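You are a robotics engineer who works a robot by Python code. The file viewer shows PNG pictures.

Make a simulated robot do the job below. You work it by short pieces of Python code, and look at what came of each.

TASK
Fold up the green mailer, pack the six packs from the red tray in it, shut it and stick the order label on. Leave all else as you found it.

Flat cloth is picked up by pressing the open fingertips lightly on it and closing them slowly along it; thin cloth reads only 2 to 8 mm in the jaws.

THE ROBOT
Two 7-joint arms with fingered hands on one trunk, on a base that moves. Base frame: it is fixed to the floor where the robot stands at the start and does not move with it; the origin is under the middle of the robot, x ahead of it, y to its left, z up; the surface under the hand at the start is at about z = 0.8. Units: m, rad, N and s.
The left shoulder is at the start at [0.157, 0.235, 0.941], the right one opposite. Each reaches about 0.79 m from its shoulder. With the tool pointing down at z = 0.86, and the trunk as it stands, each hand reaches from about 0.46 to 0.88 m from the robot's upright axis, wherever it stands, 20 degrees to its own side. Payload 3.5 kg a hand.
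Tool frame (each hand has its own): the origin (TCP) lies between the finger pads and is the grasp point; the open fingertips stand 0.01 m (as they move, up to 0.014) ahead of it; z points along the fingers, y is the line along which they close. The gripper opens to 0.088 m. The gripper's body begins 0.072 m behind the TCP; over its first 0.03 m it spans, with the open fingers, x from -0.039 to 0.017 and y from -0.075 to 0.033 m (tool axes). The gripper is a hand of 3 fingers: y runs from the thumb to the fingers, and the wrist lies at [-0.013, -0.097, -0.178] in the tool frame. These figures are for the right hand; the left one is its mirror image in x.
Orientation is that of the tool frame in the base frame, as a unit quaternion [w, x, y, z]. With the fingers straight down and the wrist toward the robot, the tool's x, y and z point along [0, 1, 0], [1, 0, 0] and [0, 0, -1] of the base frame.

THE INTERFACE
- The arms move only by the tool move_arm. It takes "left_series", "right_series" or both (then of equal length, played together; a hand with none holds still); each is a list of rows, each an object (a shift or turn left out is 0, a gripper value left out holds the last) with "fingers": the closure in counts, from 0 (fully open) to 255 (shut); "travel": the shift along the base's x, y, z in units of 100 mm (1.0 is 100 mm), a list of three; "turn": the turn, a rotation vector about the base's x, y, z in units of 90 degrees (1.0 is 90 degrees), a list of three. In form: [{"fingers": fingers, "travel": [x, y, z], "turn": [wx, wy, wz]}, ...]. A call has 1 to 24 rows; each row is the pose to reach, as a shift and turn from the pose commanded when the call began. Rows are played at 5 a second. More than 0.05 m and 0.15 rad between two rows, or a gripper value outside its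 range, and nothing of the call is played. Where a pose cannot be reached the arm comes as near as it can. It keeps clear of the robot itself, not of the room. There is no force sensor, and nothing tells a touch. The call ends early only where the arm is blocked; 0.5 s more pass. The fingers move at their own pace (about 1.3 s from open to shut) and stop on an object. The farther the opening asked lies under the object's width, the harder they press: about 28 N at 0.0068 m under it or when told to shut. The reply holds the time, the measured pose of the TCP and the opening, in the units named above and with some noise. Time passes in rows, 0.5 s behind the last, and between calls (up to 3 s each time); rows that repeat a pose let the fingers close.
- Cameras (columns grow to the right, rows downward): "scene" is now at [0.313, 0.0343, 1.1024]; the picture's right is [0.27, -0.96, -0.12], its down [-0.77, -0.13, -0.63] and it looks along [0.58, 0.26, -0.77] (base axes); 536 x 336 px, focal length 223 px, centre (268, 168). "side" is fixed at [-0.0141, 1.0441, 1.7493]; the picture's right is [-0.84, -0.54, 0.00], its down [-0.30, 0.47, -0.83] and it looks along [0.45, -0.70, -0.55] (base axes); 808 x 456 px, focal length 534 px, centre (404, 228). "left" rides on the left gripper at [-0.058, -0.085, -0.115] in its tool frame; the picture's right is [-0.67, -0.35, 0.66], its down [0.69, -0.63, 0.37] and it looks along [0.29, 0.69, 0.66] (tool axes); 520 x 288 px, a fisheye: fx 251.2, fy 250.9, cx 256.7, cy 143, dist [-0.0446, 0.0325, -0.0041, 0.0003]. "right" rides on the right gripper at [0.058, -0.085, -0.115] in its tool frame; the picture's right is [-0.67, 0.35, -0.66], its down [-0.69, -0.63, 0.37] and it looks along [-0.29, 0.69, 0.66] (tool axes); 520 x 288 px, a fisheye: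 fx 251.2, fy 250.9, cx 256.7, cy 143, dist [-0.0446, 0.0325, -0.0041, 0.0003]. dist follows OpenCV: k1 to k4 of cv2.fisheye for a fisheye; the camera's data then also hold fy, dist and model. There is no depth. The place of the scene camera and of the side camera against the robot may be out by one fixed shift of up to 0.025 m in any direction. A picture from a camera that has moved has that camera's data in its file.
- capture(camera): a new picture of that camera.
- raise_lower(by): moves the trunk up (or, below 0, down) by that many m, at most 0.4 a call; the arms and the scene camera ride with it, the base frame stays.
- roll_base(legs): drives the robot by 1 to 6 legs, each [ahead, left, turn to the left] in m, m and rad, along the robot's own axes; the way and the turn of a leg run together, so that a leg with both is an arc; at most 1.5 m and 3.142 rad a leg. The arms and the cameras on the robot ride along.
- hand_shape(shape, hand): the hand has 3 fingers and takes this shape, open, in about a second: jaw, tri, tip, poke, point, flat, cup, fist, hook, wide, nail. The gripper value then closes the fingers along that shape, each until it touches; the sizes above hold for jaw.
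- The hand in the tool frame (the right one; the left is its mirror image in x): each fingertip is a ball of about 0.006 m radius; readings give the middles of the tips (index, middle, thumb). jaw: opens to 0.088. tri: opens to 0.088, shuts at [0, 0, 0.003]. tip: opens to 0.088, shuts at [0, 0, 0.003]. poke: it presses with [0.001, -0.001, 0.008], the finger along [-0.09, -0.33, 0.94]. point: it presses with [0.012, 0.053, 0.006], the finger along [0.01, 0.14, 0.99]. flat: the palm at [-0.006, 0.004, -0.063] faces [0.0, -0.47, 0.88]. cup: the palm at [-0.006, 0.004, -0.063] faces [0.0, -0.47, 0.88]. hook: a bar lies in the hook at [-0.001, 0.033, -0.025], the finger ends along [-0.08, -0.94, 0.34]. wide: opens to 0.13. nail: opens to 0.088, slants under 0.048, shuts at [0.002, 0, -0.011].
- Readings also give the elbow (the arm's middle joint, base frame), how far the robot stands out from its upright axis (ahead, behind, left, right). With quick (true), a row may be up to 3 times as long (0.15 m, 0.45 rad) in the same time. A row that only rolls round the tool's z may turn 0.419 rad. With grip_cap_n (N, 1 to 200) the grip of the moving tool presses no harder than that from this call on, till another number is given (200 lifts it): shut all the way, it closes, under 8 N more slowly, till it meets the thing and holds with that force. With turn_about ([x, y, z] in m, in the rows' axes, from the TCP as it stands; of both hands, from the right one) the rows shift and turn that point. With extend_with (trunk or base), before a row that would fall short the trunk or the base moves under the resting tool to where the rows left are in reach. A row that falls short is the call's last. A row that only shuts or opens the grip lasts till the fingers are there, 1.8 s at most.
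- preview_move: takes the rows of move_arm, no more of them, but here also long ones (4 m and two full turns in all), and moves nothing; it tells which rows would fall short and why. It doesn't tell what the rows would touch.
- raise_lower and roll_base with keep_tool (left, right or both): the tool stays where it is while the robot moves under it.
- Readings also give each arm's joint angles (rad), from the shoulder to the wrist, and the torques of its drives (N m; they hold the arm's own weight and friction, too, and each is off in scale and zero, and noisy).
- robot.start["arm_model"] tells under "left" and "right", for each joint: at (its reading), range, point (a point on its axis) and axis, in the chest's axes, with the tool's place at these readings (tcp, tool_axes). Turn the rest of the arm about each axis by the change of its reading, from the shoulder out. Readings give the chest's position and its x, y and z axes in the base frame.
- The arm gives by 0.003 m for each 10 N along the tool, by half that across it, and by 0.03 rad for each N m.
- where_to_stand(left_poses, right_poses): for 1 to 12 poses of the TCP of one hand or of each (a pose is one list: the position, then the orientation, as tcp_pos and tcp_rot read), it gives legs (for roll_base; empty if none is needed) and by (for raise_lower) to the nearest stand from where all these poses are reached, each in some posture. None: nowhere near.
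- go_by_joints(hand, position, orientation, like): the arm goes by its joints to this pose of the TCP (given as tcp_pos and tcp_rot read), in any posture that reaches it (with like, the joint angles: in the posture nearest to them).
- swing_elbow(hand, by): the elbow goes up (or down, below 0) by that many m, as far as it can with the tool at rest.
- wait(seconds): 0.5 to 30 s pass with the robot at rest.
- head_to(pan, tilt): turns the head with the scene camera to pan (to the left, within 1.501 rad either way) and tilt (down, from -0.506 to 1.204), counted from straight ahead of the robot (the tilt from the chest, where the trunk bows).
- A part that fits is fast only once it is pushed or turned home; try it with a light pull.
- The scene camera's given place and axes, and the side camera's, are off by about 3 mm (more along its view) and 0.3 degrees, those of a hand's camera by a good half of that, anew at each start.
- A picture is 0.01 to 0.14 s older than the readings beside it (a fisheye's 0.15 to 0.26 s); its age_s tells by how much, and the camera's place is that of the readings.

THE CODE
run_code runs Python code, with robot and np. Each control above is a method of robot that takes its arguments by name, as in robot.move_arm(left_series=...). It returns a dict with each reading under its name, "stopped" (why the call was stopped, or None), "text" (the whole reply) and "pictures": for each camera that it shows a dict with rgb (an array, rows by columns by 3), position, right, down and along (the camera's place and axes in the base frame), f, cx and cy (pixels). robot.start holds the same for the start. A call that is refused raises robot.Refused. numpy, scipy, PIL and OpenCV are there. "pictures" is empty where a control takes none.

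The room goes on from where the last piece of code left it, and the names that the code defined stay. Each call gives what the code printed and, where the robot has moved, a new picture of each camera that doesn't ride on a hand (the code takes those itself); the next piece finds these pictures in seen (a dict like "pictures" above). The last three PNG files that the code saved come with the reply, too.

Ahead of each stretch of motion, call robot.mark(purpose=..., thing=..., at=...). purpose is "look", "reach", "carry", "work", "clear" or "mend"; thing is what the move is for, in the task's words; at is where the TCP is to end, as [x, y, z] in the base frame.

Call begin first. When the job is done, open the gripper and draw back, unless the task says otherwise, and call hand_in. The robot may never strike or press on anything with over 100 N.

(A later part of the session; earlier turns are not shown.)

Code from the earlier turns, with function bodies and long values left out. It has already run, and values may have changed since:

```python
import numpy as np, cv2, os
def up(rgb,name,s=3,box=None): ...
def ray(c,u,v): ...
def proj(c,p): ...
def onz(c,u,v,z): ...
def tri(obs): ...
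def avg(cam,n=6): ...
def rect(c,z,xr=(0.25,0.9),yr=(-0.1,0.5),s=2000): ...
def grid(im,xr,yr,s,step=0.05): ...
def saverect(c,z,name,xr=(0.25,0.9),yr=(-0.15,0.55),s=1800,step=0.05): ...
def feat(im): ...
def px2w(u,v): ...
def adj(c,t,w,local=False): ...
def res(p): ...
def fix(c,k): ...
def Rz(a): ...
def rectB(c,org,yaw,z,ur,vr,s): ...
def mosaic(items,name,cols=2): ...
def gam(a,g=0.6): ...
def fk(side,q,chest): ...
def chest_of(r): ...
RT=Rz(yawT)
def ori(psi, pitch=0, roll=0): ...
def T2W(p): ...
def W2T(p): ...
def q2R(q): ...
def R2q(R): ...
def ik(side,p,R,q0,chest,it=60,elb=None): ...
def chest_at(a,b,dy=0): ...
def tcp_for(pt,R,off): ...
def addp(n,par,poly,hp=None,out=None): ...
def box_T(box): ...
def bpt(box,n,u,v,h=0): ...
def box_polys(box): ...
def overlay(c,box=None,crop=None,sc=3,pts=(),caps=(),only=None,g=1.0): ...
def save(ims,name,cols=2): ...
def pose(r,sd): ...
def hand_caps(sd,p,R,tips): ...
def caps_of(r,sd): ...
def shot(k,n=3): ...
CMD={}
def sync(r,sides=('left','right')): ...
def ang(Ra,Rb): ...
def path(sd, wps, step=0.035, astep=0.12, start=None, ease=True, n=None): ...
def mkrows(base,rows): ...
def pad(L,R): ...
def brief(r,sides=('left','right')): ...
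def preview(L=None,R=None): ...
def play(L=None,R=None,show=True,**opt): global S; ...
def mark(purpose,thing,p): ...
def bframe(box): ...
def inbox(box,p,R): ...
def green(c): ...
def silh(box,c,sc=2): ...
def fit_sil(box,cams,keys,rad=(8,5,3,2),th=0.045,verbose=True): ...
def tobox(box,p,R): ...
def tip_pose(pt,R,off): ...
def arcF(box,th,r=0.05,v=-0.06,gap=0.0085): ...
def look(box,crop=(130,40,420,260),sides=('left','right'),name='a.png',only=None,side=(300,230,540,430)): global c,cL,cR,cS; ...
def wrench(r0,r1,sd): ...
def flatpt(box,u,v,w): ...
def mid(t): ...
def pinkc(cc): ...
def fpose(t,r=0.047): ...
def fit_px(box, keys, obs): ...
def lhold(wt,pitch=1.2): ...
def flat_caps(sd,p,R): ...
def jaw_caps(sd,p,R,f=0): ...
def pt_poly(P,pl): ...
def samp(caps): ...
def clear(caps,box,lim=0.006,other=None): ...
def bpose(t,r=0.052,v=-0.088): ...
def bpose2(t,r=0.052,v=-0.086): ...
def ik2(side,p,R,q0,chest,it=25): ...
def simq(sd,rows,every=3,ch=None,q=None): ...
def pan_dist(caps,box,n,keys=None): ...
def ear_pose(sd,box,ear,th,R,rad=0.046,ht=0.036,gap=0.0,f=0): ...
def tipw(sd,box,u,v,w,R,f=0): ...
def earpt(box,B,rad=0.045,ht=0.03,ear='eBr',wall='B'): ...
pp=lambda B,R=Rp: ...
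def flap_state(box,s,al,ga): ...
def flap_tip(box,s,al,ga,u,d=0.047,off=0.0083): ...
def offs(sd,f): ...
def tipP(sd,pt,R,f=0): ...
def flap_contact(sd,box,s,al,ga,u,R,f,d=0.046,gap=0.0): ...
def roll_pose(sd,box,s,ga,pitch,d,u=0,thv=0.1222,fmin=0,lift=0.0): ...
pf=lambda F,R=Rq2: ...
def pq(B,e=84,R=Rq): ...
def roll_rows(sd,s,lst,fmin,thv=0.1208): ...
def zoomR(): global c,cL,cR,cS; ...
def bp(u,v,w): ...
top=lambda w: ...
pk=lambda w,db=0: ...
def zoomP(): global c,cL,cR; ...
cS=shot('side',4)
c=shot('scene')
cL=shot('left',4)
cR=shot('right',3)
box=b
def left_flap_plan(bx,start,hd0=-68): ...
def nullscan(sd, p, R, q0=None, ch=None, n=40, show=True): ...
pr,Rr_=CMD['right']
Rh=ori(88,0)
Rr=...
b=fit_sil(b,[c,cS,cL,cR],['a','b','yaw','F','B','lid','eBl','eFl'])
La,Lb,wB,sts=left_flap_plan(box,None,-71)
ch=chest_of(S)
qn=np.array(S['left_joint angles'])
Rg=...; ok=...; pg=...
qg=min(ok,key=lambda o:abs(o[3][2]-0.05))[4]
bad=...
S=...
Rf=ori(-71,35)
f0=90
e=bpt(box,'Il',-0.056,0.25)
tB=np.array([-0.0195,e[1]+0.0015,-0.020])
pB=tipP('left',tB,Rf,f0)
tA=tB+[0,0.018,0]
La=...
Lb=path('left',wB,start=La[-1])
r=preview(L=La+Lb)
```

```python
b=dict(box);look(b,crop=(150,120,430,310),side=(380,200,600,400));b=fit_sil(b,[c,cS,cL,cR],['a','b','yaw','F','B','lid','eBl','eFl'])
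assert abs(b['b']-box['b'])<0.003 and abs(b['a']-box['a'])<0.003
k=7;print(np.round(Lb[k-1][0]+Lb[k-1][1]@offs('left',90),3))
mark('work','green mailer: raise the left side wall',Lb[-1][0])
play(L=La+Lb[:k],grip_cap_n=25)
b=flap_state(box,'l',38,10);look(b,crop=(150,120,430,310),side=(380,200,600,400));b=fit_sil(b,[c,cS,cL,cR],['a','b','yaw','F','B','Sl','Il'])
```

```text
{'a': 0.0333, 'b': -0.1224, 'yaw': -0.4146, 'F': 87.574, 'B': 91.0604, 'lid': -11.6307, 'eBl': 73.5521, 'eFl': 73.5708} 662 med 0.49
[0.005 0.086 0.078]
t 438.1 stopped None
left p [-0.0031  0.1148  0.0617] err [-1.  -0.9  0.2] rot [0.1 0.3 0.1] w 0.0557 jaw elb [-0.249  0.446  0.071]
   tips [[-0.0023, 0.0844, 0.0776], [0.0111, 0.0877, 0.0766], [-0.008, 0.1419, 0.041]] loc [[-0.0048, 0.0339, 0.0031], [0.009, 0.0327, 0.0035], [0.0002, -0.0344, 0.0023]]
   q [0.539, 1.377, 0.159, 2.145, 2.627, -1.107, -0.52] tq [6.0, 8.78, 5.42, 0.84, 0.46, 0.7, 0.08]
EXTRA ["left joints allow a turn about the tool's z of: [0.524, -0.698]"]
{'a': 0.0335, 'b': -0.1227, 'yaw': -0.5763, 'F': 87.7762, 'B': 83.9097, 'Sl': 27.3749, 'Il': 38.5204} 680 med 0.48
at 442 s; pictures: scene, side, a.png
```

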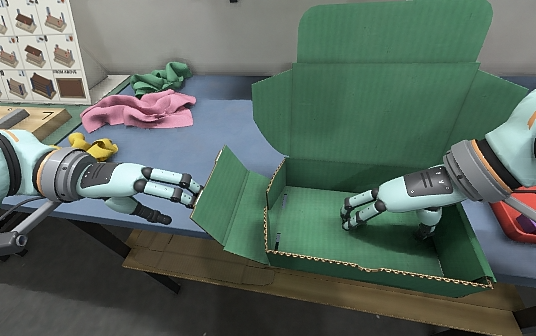

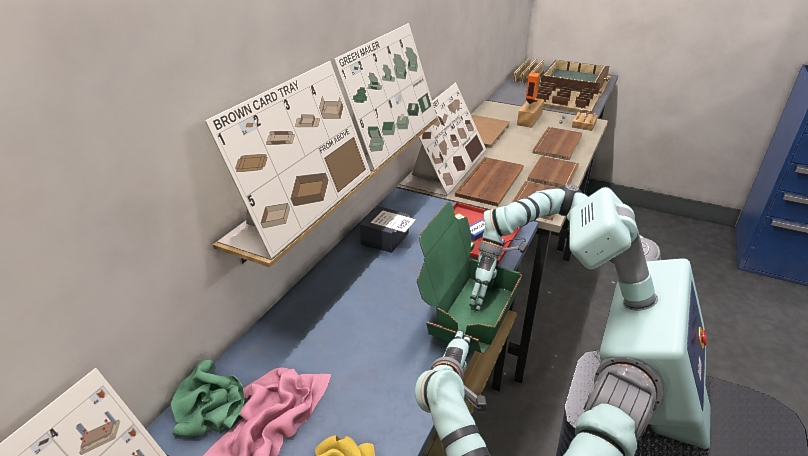

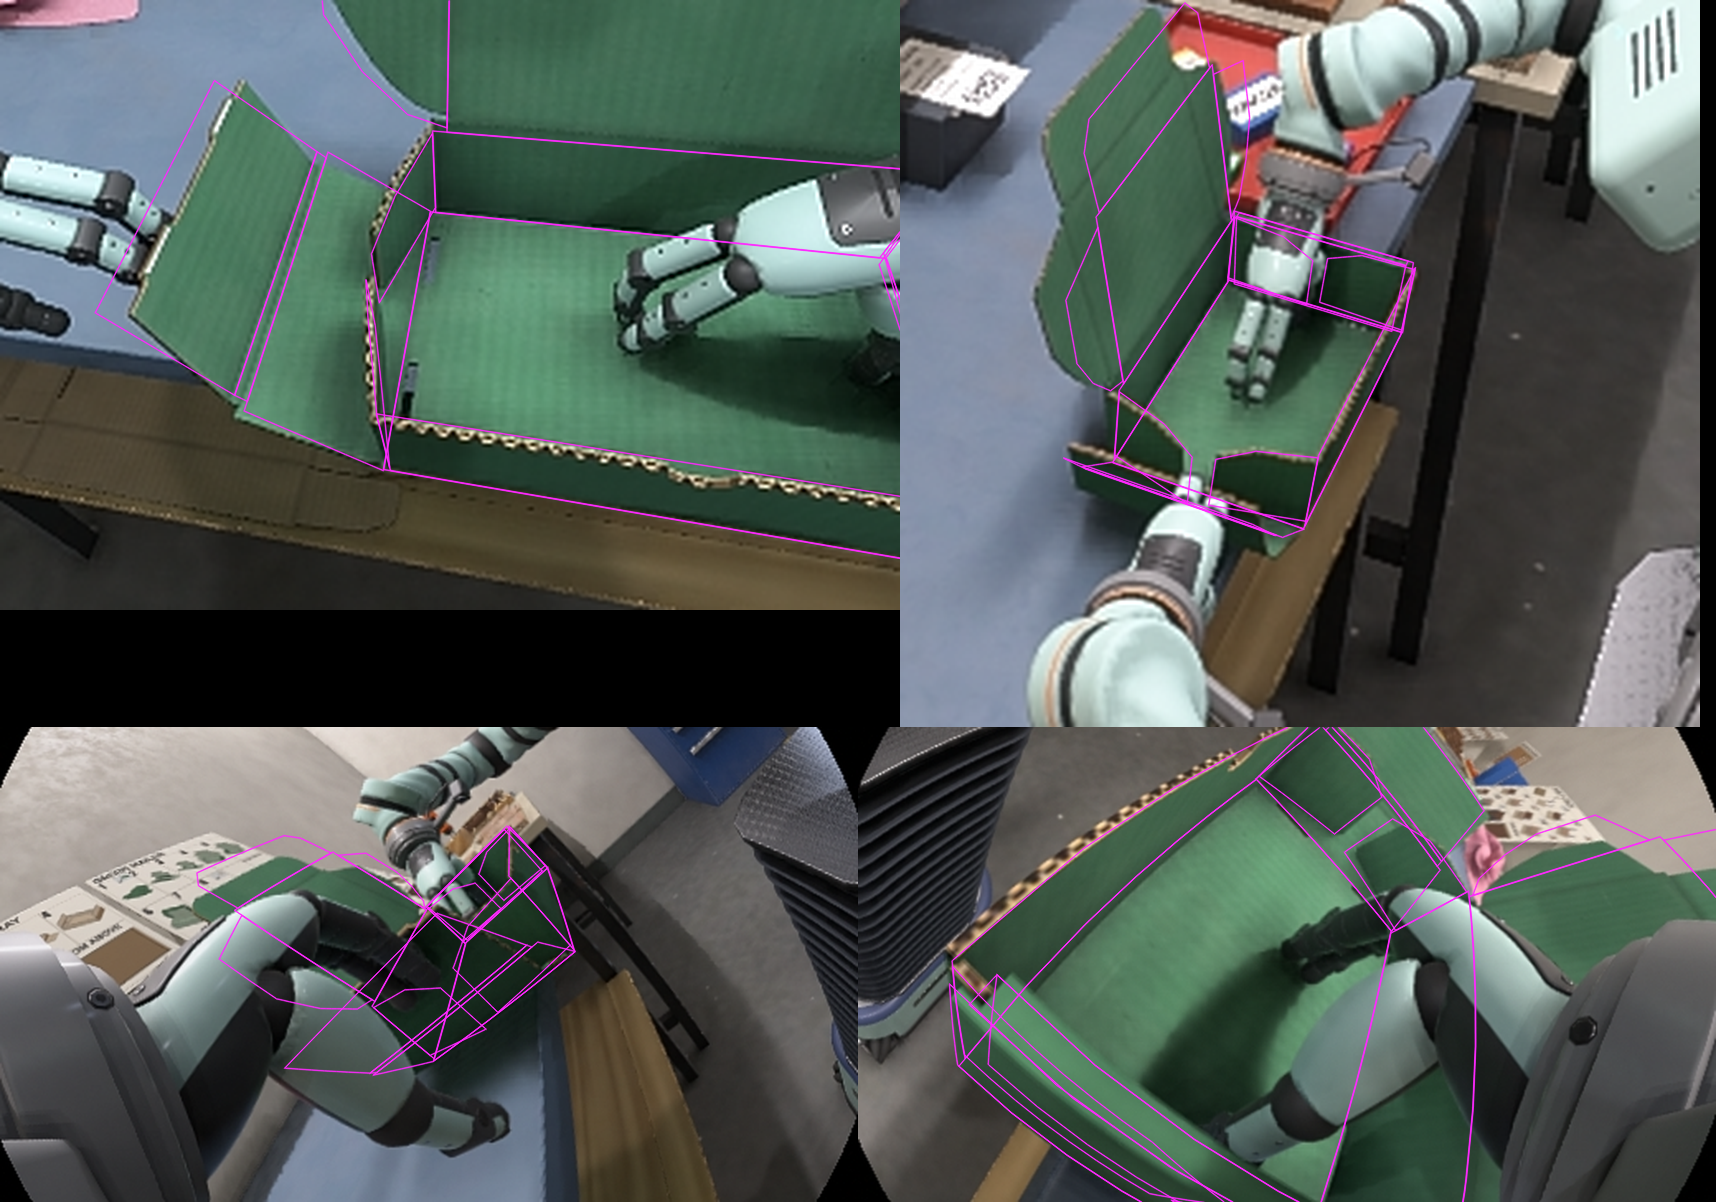

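```python
box.update(a=0.0334,b=-0.1226,yaw=-0.5,F=87.7,B=86,Sl=14,Tl=12,Il=14)
fe=205;Re=ori(-76,4,5)
def tw(u,v,w,R,f): return tipP('left',bp(u,v,w),R,f)
R1=ori(-78,28);R2=ori(-76,15,3)
w1=[(tw(-0.028,0.228,0.088,R1,90),R1,90,0.015),(tw(-0.022,0.225,0.122,R2,140),R2,140,0.03),(tw(0.012,0.168,0.105,Re,fe),Re,fe,0.035),(tw(0.024,0.148,0.07,Re,fe),Re,fe,0.03),(tw(0.026,0.14,0.042,Re,fe),Re,fe,0.02)]
def ear_pose2(sd,box,ear,th,R,f,rad=0.046,ht=0.04):
    b=dict(box);b[ear]=th;su=1 if ear[1]=='B' else -1;sv=-1 if ear[2]=='r' else 1
    T=box_T(b)[ear];pt=bpt(b,ear,su*(0.0695+ht),sv*(0.11+rad));nr=-T[:3,2].copy();nr[2]=0;nr/=np.linalg.norm(nr);pt[2]=ht
    for d in np.arange(0.05,-0.02,-0.0005):
        p=tipP(sd,pt+nr*d,R,f)
        if pan_dist(jaw_caps(sd,p,R,f),b,ear)<=0: break
    return p,b
wps=[]
for th in [85,105,125,143,158]:
    p,bb=ear_pose2('left',box,'eBl',th,Re,fe);wps.append((p,Re,fe,0.015))
    print(th,np.round(tobox(box,p+Re@offs('left',fe),Re)[0],3),clear(jaw_caps('left',p,Re,fe),bb,0.008,jaw_caps('right',*pose(S,'right'))))
Lr=path('left',w1+wps)
for p,R,f in Lr[:10]: print(np.round(tobox(box,p+R@offs('left',f),R)[0],3),round(f),clear(jaw_caps('left',p,R,f),box,0.008))
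simq('left',Lr,4);r=preview(L=Lr)
```

```text
85 [0.028 0.134 0.039] i1-eBl:8 i2-eBl:-0 m1-eBl:5 m2-eBl:1
105 [0.023 0.117 0.039] i2-eBl:4 m1-eBl:5 m2-eBl:-0
125 [0.023 0.1   0.039] m1-eBl:7 m2-eBl:-0
143 [0.03  0.085 0.039] m2-eBl:-0
158 [0.039 0.074 0.039] m2-eBl:-0
[-0.03   0.216  0.077] 90 
[-0.029  0.227  0.083] 90 
[-0.027  0.228  0.098] 106 
[-0.024  0.226  0.119] 132 
[-0.014  0.213  0.117] 160 
[0.004 0.181 0.109] 189 
[0.017 0.16  0.095] 205 
[0.024 0.148 0.067] 205 
[0.025 0.143 0.046] 205 i2-eBl:0 m2-eBl:4
[0.028 0.132 0.039] 205 i2-eBl:-7 m1-eBl:6 m2-eBl:-8
0 [-0.002  0.123  0.063] 0.0 [ 0.54  1.39  0.16  2.12  2.64 -1.14 -0.52] [[-0.252, 0.448, 0.074], [-0.022, 0.299, 0.162]]
4 [0.014 0.112 0.117] 0.0 [ 1.26  1.63 -0.36  2.1   2.55 -1.27 -0.13] [[-0.205, 0.435, 0.178], [-0.015, 0.24, 0.272]]
8 [0.054 0.034 0.048] 0.0 [ 1.51  1.26 -0.7   2.07  2.11 -1.36  0.18] [[-0.109, 0.378, 0.133], [0.026, 0.139, 0.219]]
12 [ 0.056 -0.02   0.041] 0.0 [ 1.61  1.1  -0.79  2.04  1.97 -1.36  0.33] [[-0.074, 0.339, 0.126], [0.027, 0.085, 0.212]]
14 [ 0.067 -0.035  0.041] 0.0001 [ 1.64  1.04 -0.81  1.98  1.95 -1.37  0.33] [[-0.063, 0.324, 0.124], [0.039, 0.07, 0.212]]
PREVIEW 15 every row is in reach
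left fingertips at the last pose, as now bent (base frame): [[0.436, 0.109, 0.84], [0.449, 0.114, 0.842], [0.417, 0.175, 0.837]]
at 444 s; pictures: scene, side
```

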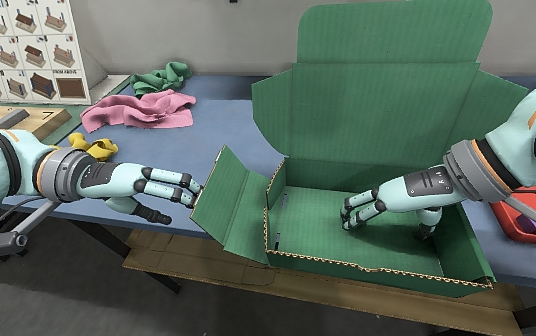

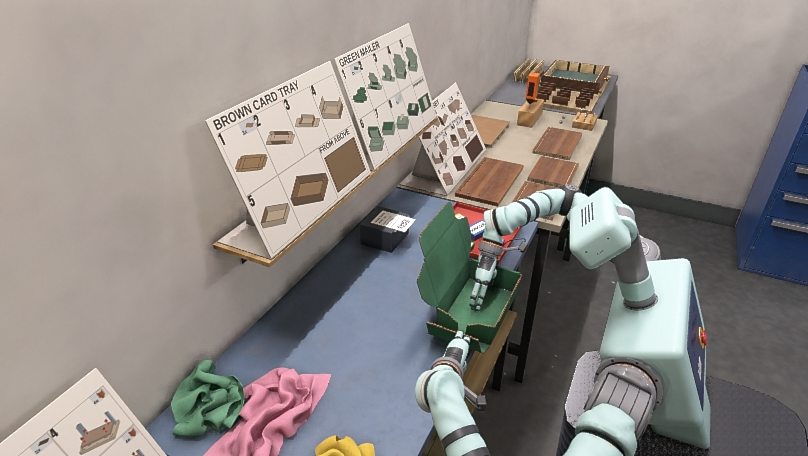

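```python
box.update(Sl=27,Tl=20,Il=22)
fe=150;rows=[]
for al,d,f,hd in [(27,0.034,120,-80),(28,0.022,150,-81),(31,0.016,150,-82),(34,0.015,150,-83),(37,0.015,150,-84)]:
    R=ori(hd,33);ga=78-al;t=flap_tip(box,'l',al,ga,-0.022,d);p=tipP('left',t,R,f);rows.append((p,R,f))
    print(np.round(tobox(box,t,R)[0],3),clear(jaw_caps('left',p,R,f),flap_state(box,'l',al,ga),0.008))
r=preview(L=rows);assert 'every row' in r['text']
SL0=S;mark('work','green mailer: raise the left side wall',rows[-1][0])
play(L=rows);print(wrench(SL0,S,'left'))
b=flap_state(box,'l',37,41);look(b,crop=(150,120,430,310),side=(380,200,600,400));b=fit_sil(b,[c,cS,cL,cR],['a','b','yaw','F','B','lid','Sl','Il'])
```

```text
[-0.022  0.192  0.067] i1-Il:3 i2-Il:-2 m1-Il:5 m2-Il:1
[-0.022  0.188  0.056] i1-Il:-1 i2-Il:-1 m1-Il:-1 m2-Il:-1
[-0.022  0.185  0.053] i1-Il:-1 i2-Il:-1 m1-Il:-1 m2-Il:-1
[-0.022  0.183  0.055] i1-Il:-1 i2-Il:-1 m1-Il:-1 m2-Il:-1
[-0.022  0.181  0.058] i1-Il:-1 i2-Il:-1 m1-Il:-2 m2-Il:-2
PREVIEW 5 every row is in reach
left fingertips at the last pose, as now bent (base frame): [[0.359, 0.22, 0.865], [0.373, 0.221, 0.864], [0.351, 0.278, 0.828]]
t 448.0 stopped None
left p [0.0097 0.0788 0.0493] err [ 1.  -1.   0.5] rot [0.  0.  0.1] w 0.0361 jaw elb [-0.21   0.429  0.058]
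   tips [[0.0072, 0.0563, 0.0602], [0.021, 0.0575, 0.0598], [0.0077, 0.0976, 0.0345]] loc [[-0.0049, 0.0245, 0.0029], [0.0089, 0.0245, 0.0034], [0.0, -0.0239, 0.0022]]
   q [0.766, 1.312, -0.086, 2.115, 2.562, -1.105, -0.513] tq [7.72, 7.66, 4.95, 0.64, 0.37, 0.51, 0.1]
EXTRA ["left joints allow a turn about the tool's z of: [0.698, -0.698]"]
[-4.4  7.2  0.3]
{'a': 0.0336, 'b': -0.1221, 'yaw': -0.6526, 'F': 87.3647, 'B': 83.5393, 'lid': -10.6058, 'Sl': 42.2062, 'Il': 19.0172} 696 med 0.45
at 452 s; pictures: scene, side, a.png
```

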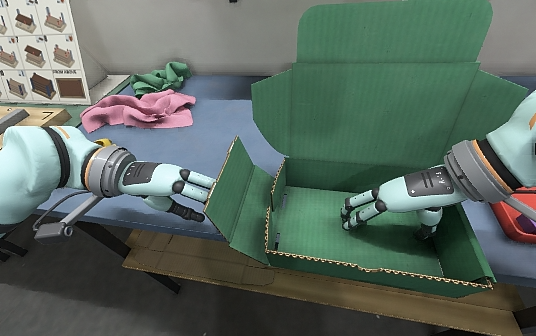

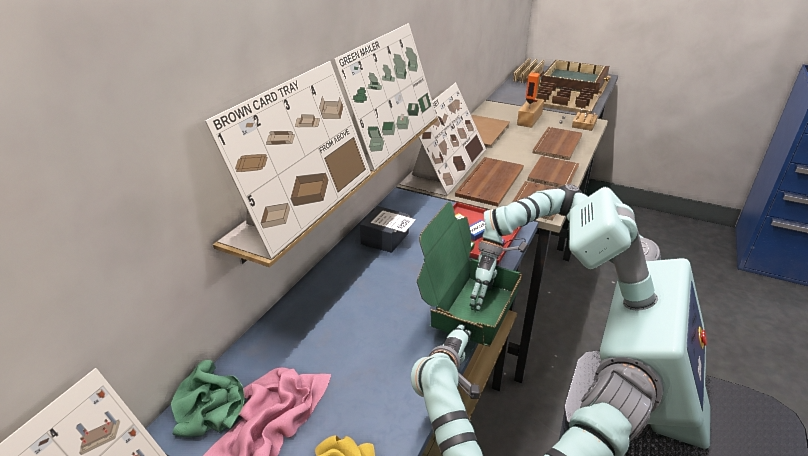

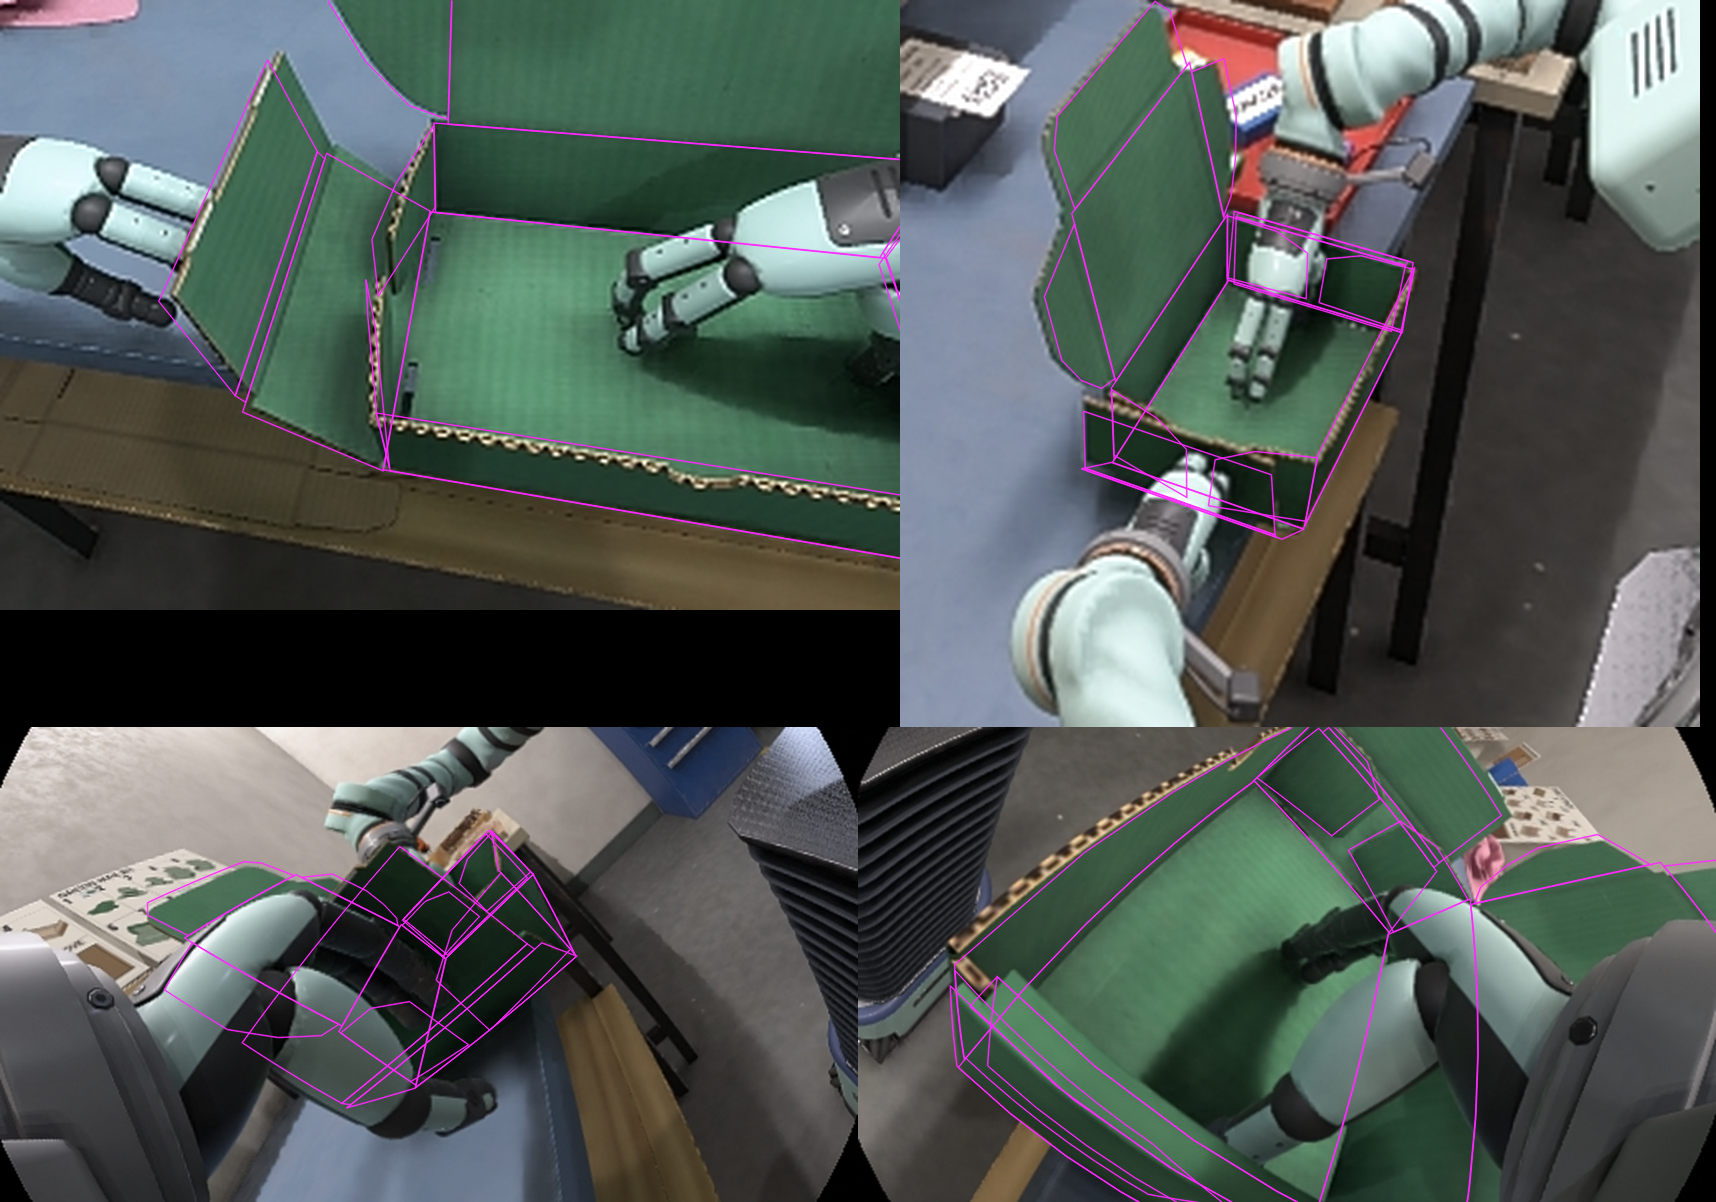

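```python
box.update(a=0.0335,b=-0.1223,yaw=-0.6,F=87.4,B=83.6,lid=-10.6,eBl=90,eFl=90)
w=[]
for al,ga,u,d,f,hd in [(52,28,-0.012,0.022,135,-86),(66,22,-0.002,0.032,112,-89),(79,20,0.004,0.042,90,-90.6),(89,20,0.006,0.046,90,-90.6),(89.5,34,0.006,0.046,90,-90.6)]:
    R=ori(hd,32);p,bb=flap_contact('left',box,'l',al,ga,u,R,f,d);w.append((p,R,f,0.016))
Lb=path('left',w)
def roll_rows(sd,s,lst,fmin,thv=0.1215,u=0.0):
    rows=[]
    for ga,pt in lst:
        t,R,f,bb=roll_pose(sd,box,s,ga,pt,0.046 if ga<150 else 0.045,u=u,thv=thv);f=fmin if ga<110 else max(f,fmin);rows.append((tipP(sd,t,R,f),R,f))
    return rows
r1=roll_rows('left','l',[(46,32),(60,32),(74,31),(87,28),(99,25),(110,21),(120,17.5)],90,u=0.006)
r2=roll_rows('left','l',[(129,14.5),(137,12)],90,u=0.006)
print([round(r[2]) for r in Lb+r1+r2])
oth=jaw_caps('right',*pose(S,'right'))
print(clear(jaw_caps('left',*r1[4]),flap_state(box,'l',90,99),0.006,oth), pan_dist(oth,flap_state(box,'l',90,99),'Il'))
r=preview(L=Lb+r1+r2);assert 'every row' in r['text'];simq('left',Lb+r1+r2,5)
mark('work','green mailer: raise the left wall and roll its inner wall in',r2[-1][0])
play(L=Lb,show=False);SL0=S
play(L=r1);F=wrench(SL0,S,'left');print(F);ga=120
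if np.linalg.norm(pose(S,'left')[0]-CMD['left'][0])<0.005:
    play(L=r2);print(wrench(SL0,S,'left'));ga=137
b=flap_state(box,'l',90,ga);look(b,crop=(200,120,430,310),side=(380,200,600,400));b=fit_sil(b,[c,cS,cL,cR],['a','b','yaw','F','B','lid'])
```

```text
[146, 137, 122, 107, 92, 90, 90, 90, 90, 90, 90, 90, 90, 105, 115, 126, 138]
i2-Il:1 m2-Il:-0 th2-Sl:3 0.02754672420416842
PREVIEW 17 every row is in reach
left fingertips at the last pose, as now bent (base frame): [[0.397, 0.124, 0.842], [0.412, 0.125, 0.842], [0.397, 0.172, 0.832]]
0 [0.012 0.078 0.054] 0.0002 [ 0.81  1.3  -0.12  2.08  2.57 -1.13 -0.51] [[-0.204, 0.428, 0.06], [0.007, 0.256, 0.151]]
5 [0.039 0.023 0.104] 0.0 [ 1.23  1.19 -0.37  1.94  2.57 -1.23 -0.36] [[-0.127, 0.385, 0.08], [0.053, 0.199, 0.203]]
10 [ 0.039 -0.024  0.078] 0.0 [ 1.29  1.08 -0.49  1.97  2.38 -1.13 -0.3 ] [[-0.105, 0.361, 0.067], [0.053, 0.15, 0.181]]
15 [ 0.038 -0.028  0.044] 0.0 [ 1.48  1.09 -0.7   1.96  2.27 -1.27 -0.11] [[-0.083, 0.346, 0.1], [0.053, 0.11, 0.192]]
16 [ 0.039 -0.026  0.04 ] 0.0 [ 1.51  1.09 -0.73  1.96  2.26 -1.3  -0.08] [[-0.081, 0.344, 0.105], [0.053, 0.105, 0.194]]
t 458.7 stopped None
left p [ 0.0389 -0.0271  0.0515] err [0.5 2.  2.5] rot [ 0.3  0.1 -0.1] w 0.0419 jaw elb [-0.086  0.347  0.098]
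   tips [[0.0337, -0.0528, 0.0569], [0.0484, -0.0554, 0.0574], [0.0388, -0.0019, 0.042]] loc [[-0.0049, 0.0262, 0.0025], [0.0098, 0.0287, 0.0027], [-0.0004, -0.0268, 0.0017]]
   q [1.456, 1.089, -0.653, 1.979, 2.281, -1.257, -0.113] tq [10.39, 2.67, 2.84, 0.59, 0.04, 0.27, 0.04]
EXTRA ["left joints allow a turn about the tool's z of: [0.873, -2.967]"]
[-2.5  9.1  4.1]
t 459.8 stopped None
left p [ 0.0389 -0.0263  0.0412] err [ 0.4 -0.1  1.5] rot [0.  0.1 0.2] w 0.041 jaw elb [-0.079  0.346  0.107]
   tips [[0.0339, -0.0525, 0.0442], [0.0485, -0.0551, 0.0445], [0.0386, -0.0032, 0.0344]] loc [[-0.0049, 0.0262, 0.0025], [0.0098, 0.0287, 0.0027], [-0.0005, -0.0241, 0.0019]]
   q [1.508, 1.089, -0.714, 1.983, 2.248, -1.306, -0.049] tq [10.81, 3.54, 4.19, 0.38, 0.12, 0.29, 0.01]
EXTRA ["left joints allow a turn about the tool's z of: [0.873, -2.967]"]
[-2.1  5.8  1.4]
{'a': 0.0334, 'b': -0.1222, 'yaw': -0.8227, 'F': 88.468, 'B': 83.5986, 'lid': -10.2643} 600 med 0.51
at 464 s; pictures: scene, side, a.png
```

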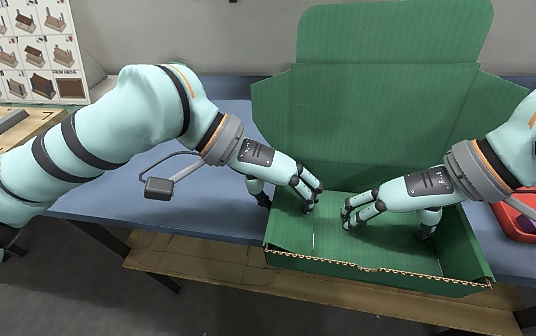

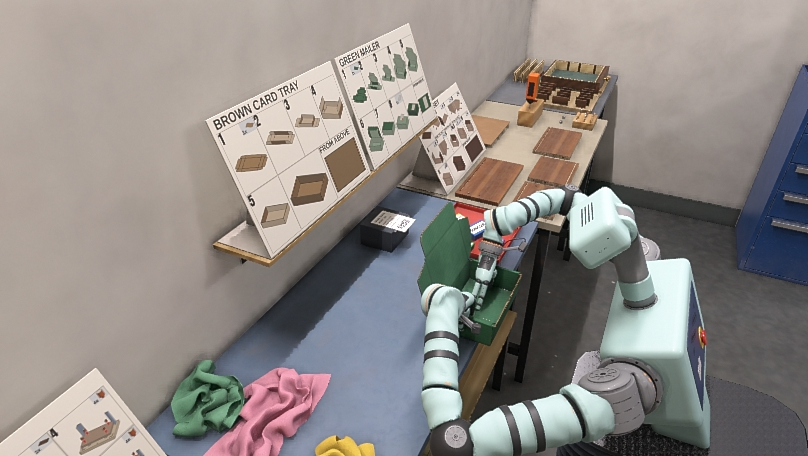

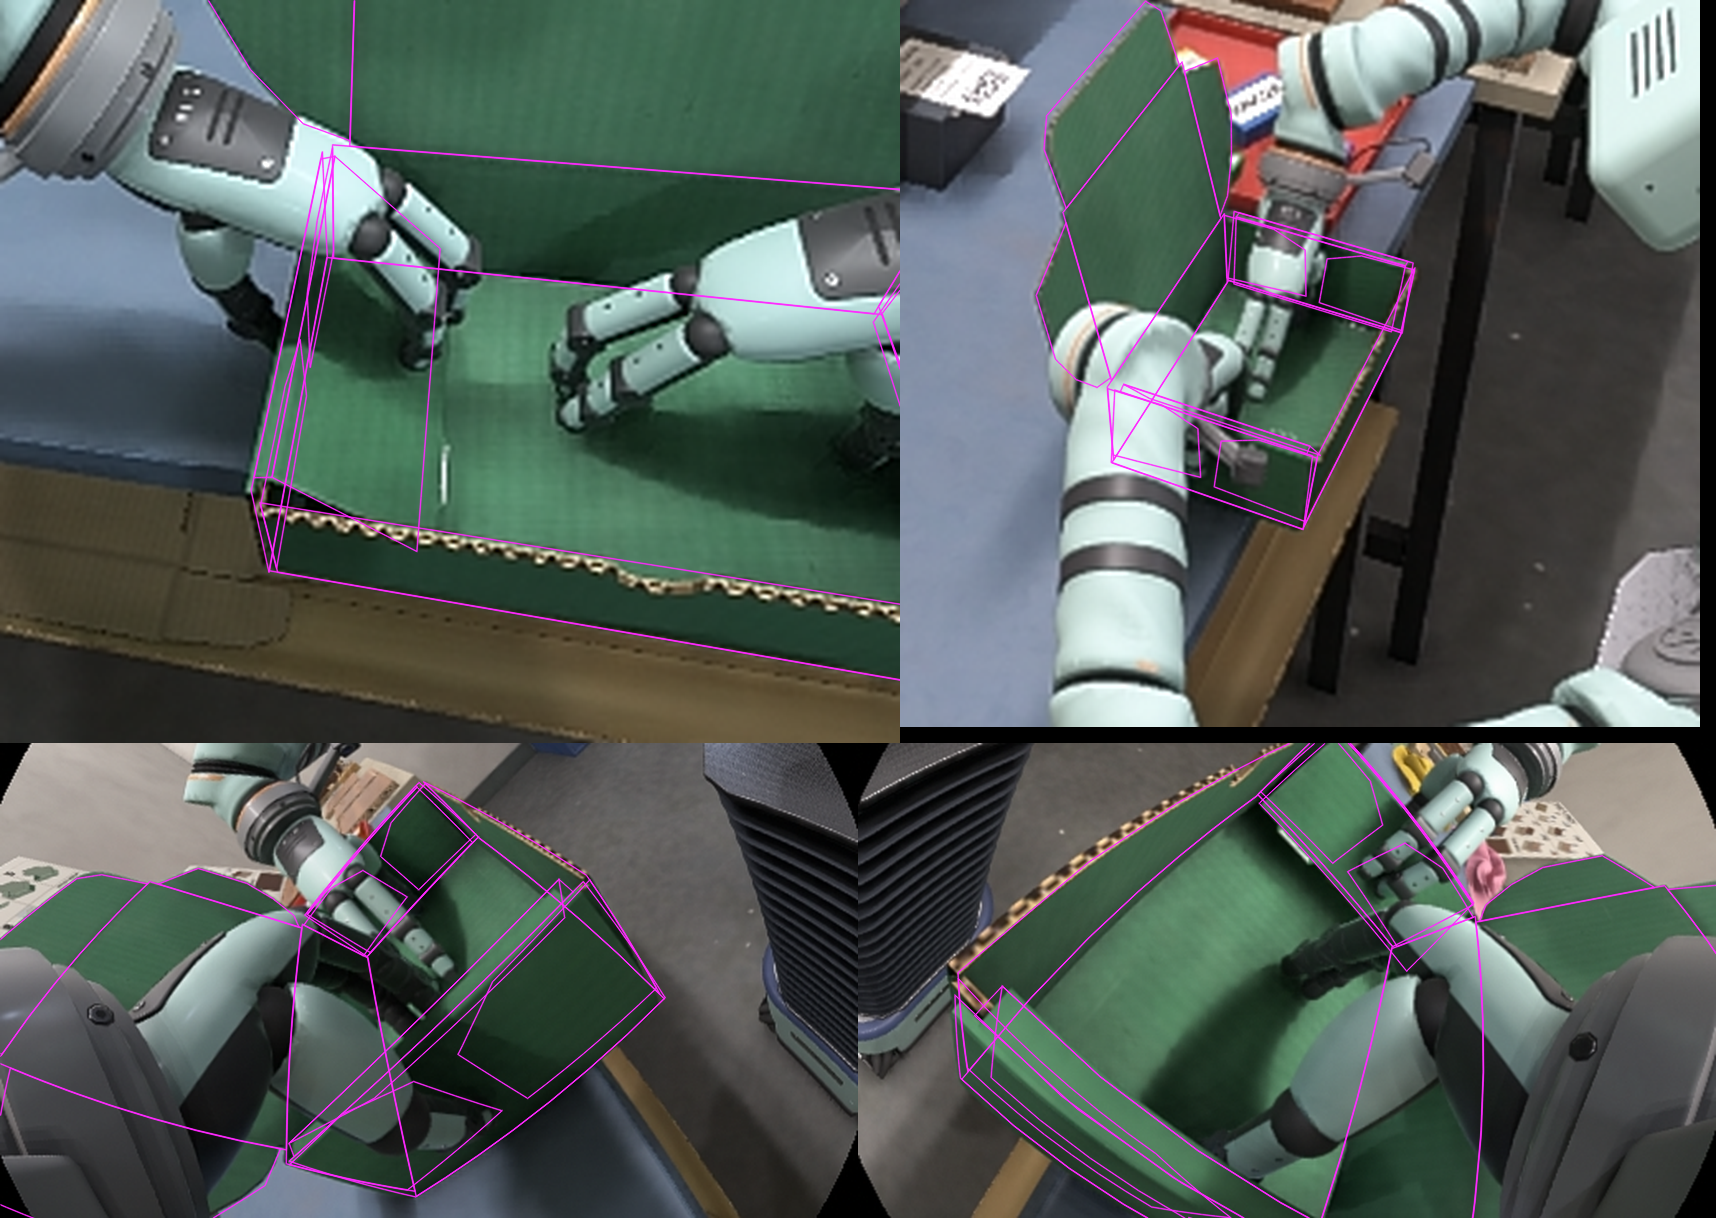

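```python
box.update(a=0.0334,b=-0.1222,yaw=-0.7,F=88)
r3=roll_rows('left','l',[(144,9.5),(151,8)],90,u=0.008);print([round(r[2]) for r in r3])
SL0=S;play(L=r3,grip_cap_n=14);F=wrench(SL0,S,'left');print(F);ga=151
if np.linalg.norm(pose(S,'left')[0]-CMD['left'][0])<0.004 and F[2]<7:
    r4=roll_rows('left','l',[(157,6.5),(163,5),(169,3.5)],90,u=0.01);print([round(r[2]) for r in r4])
    play(L=r4);F=wrench(SL0,S,'left');print(F);ga=169
    if np.linalg.norm(pose(S,'left')[0]-CMD['left'][0])<0.004 and F[2]<7:
        pn=bp(0.012,0.1103,0.027);Rn=ori(-90+box['yaw'],1)
        play(L=[(pn,Rn,230),(pn,Rn,255)]);ga=180
b=flap_state(box,'l',90,ga);look(b,crop=(200,120,430,310),side=(380,200,600,400),only=['floor','F','B']);b=fit_sil(b,[c,cS,cL,cR],['a','b','yaw','F','B','lid'])
save([overlay(cR,None,(220,0,380,130),5.5,g=0.5),overlay(cL,None,(270,50,390,170),6,g=0.6)],'b.png')
```

```text
[149, 164]
t 466.9 stopped None
left p [ 0.0403 -0.0215  0.0359] err [-0.3  0.8  1.8] rot [-0.1 -0.2 -0. ] w 0.0342 jaw elb [-0.075  0.338  0.114]
   tips [[0.0334, -0.0436, 0.0363], [0.0492, -0.0457, 0.0372], [0.0399, -0.0018, 0.0319]] loc [[-0.0066, 0.022, 0.0027], [0.0092, 0.0241, 0.0021], [-0.0007, -0.02, 0.0012]]
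   q [1.548, 1.086, -0.756, 1.97, 2.246, -1.358, -0.021] tq [11.77, 4.57, 4.47, -0.08, -0.26, 0.27, 0.01]
EXTRA ["left joints allow a turn about the tool's z of: [0.873, -2.967]"]
[-1.2 -1.8 -1.8]
[175, 187, 200]
t 468.1 stopped None
left p [ 0.0424 -0.0155  0.0321] err [-0.3  1.   4.1] rot [-0.1 -0.   0.2] w 0.0236 jaw elb [-0.072  0.335  0.122]
   tips [[0.037, -0.032, 0.0303], [0.0513, -0.0318, 0.0319], [0.0415, -0.0027, 0.0308]] loc [[-0.0053, 0.0164, 0.0028], [0.009, 0.0162, 0.0012], [-0.001, -0.0128, 0.0005]]
   q [1.6, 1.084, -0.805, 1.953, 2.255, -1.422, 0.023] tq [10.25, 4.07, 3.0, -0.7, -0.96, -0.17, -0.11]
EXTRA ["left joints allow a turn about the tool's z of: [0.873, -2.967]"]
[-4.1  0.3  3.3]
{'a': 0.0336, 'b': -0.1212, 'yaw': -0.9753, 'F': 88.5782, 'B': 83.1199, 'lid': -9.2823} 584 med 0.52
at 472 s; pictures: scene, side, a.png, b.png
```

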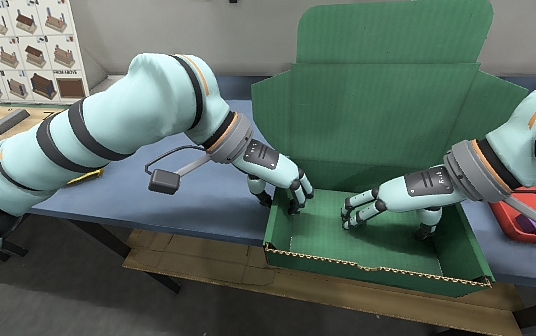

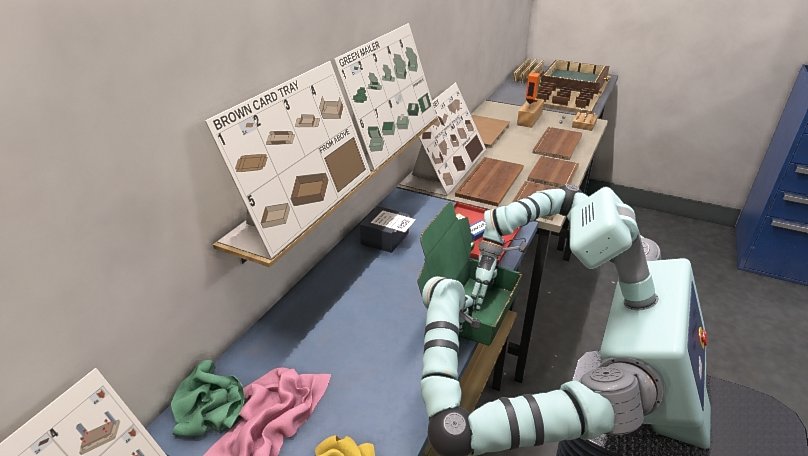

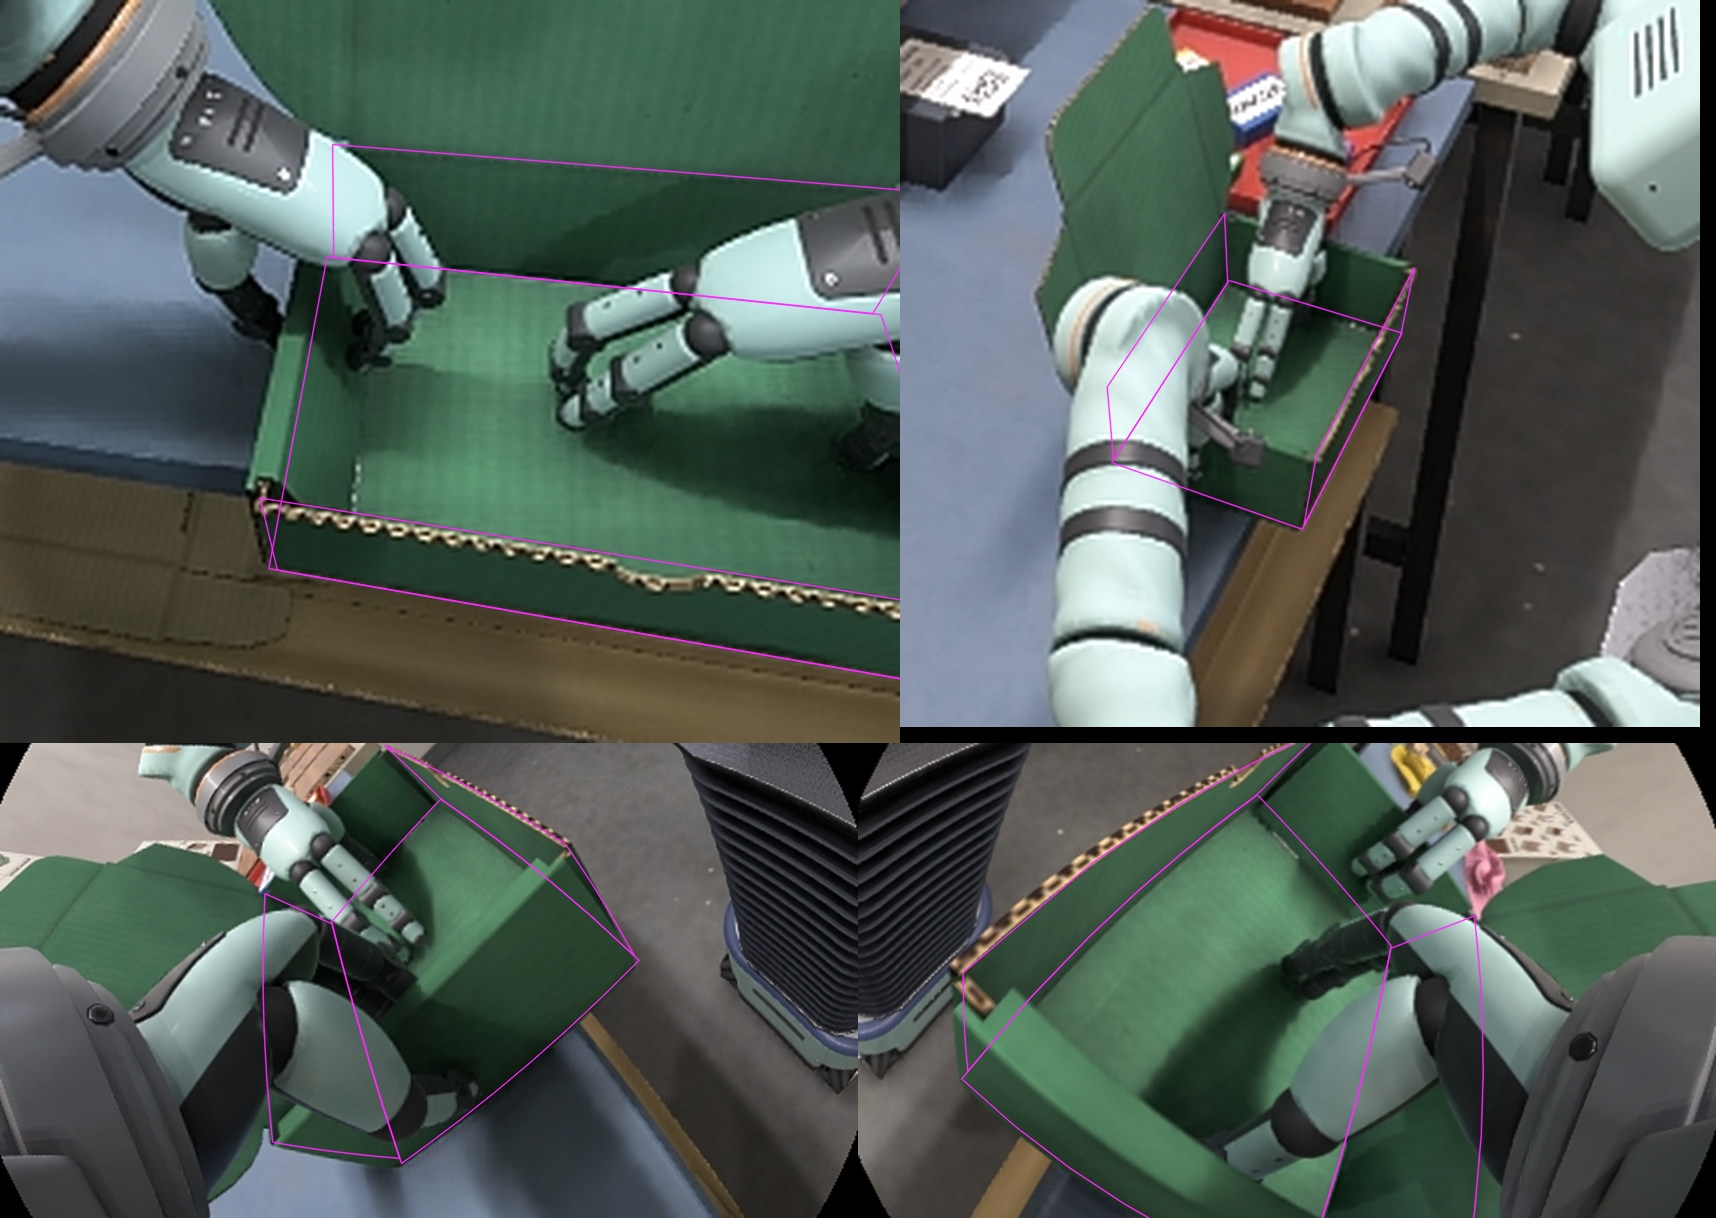

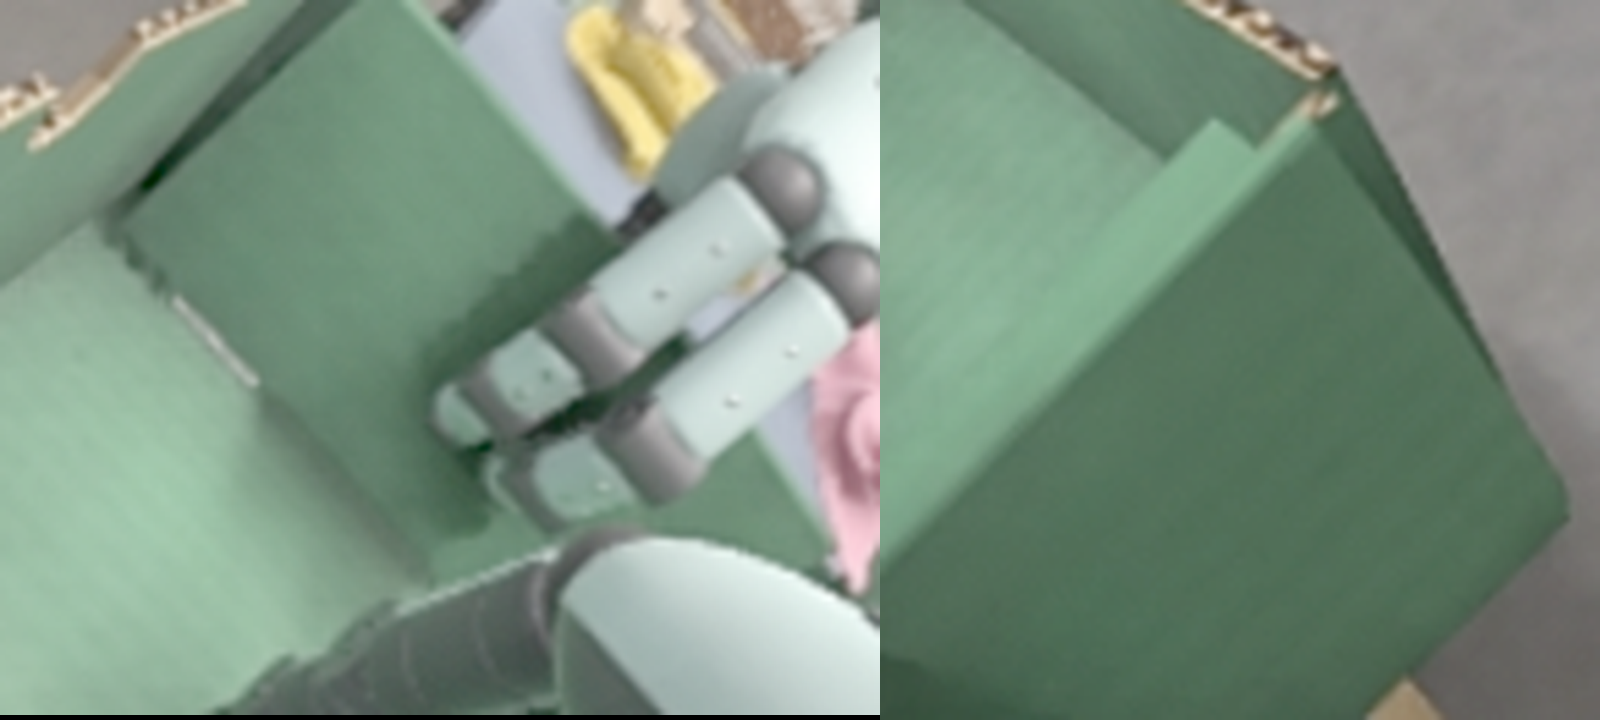

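```python
box.update(a=0.0335,b=-0.1215,yaw=-0.9,B=83.3,lid=-9.5)
pn=bp(0.011,0.1108,0.031);Rn=ori(-90+box['yaw'],2)
mark('work','green mailer: press the left inner wall out against the ears',pn)
play(L=[(pn,Rn,225),(pn,Rn,255)],grip_cap_n=18);print(wrench(SL0,S,'left'))
b=flap_state(box,'l',90,180);look(b,crop=(200,120,430,310),side=(380,200,600,400),only=['floor','F','B']);b=fit_sil(b,[c,cS,cL,cR],['a','b','yaw','F','B','lid'])
save([overlay(cR,None,(220,0,380,130),5.5,g=0.5),overlay(cL,None,(270,50,390,170),6,g=0.6)],'b.png')
```

```text
t 473.5 stopped None
left p [ 0.0441 -0.012   0.0321] err [-2.1 -1.1  1.1] rot [-0.1 -0.  -0.2] w 0.0201 jaw elb [-0.07   0.334  0.128]
   tips [[0.0381, -0.0269, 0.0295], [0.0531, -0.0284, 0.031], [0.0453, -0.0024, 0.0305]] loc [[-0.0057, 0.015, 0.0031], [0.0093, 0.0162, 0.0017], [0.001, -0.0096, 0.0013]]
   q [1.62, 1.086, -0.815, 1.941, 2.272, -1.452, 0.024] tq [12.15, 6.65, 5.38, -1.49, -1.06, -0.43, -0.19]
EXTRA ["left joints allow a turn about the tool's z of: [0.873, -2.967]"]
[-4.4 -6.  -3.9]
{'a': 0.0345, 'b': -0.1208, 'yaw': -1.4767, 'F': 88.2739, 'B': 83.3209, 'lid': -9.1212} 594 med 0.48
at 478 s; pictures: scene, side, a.png, b.png
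```

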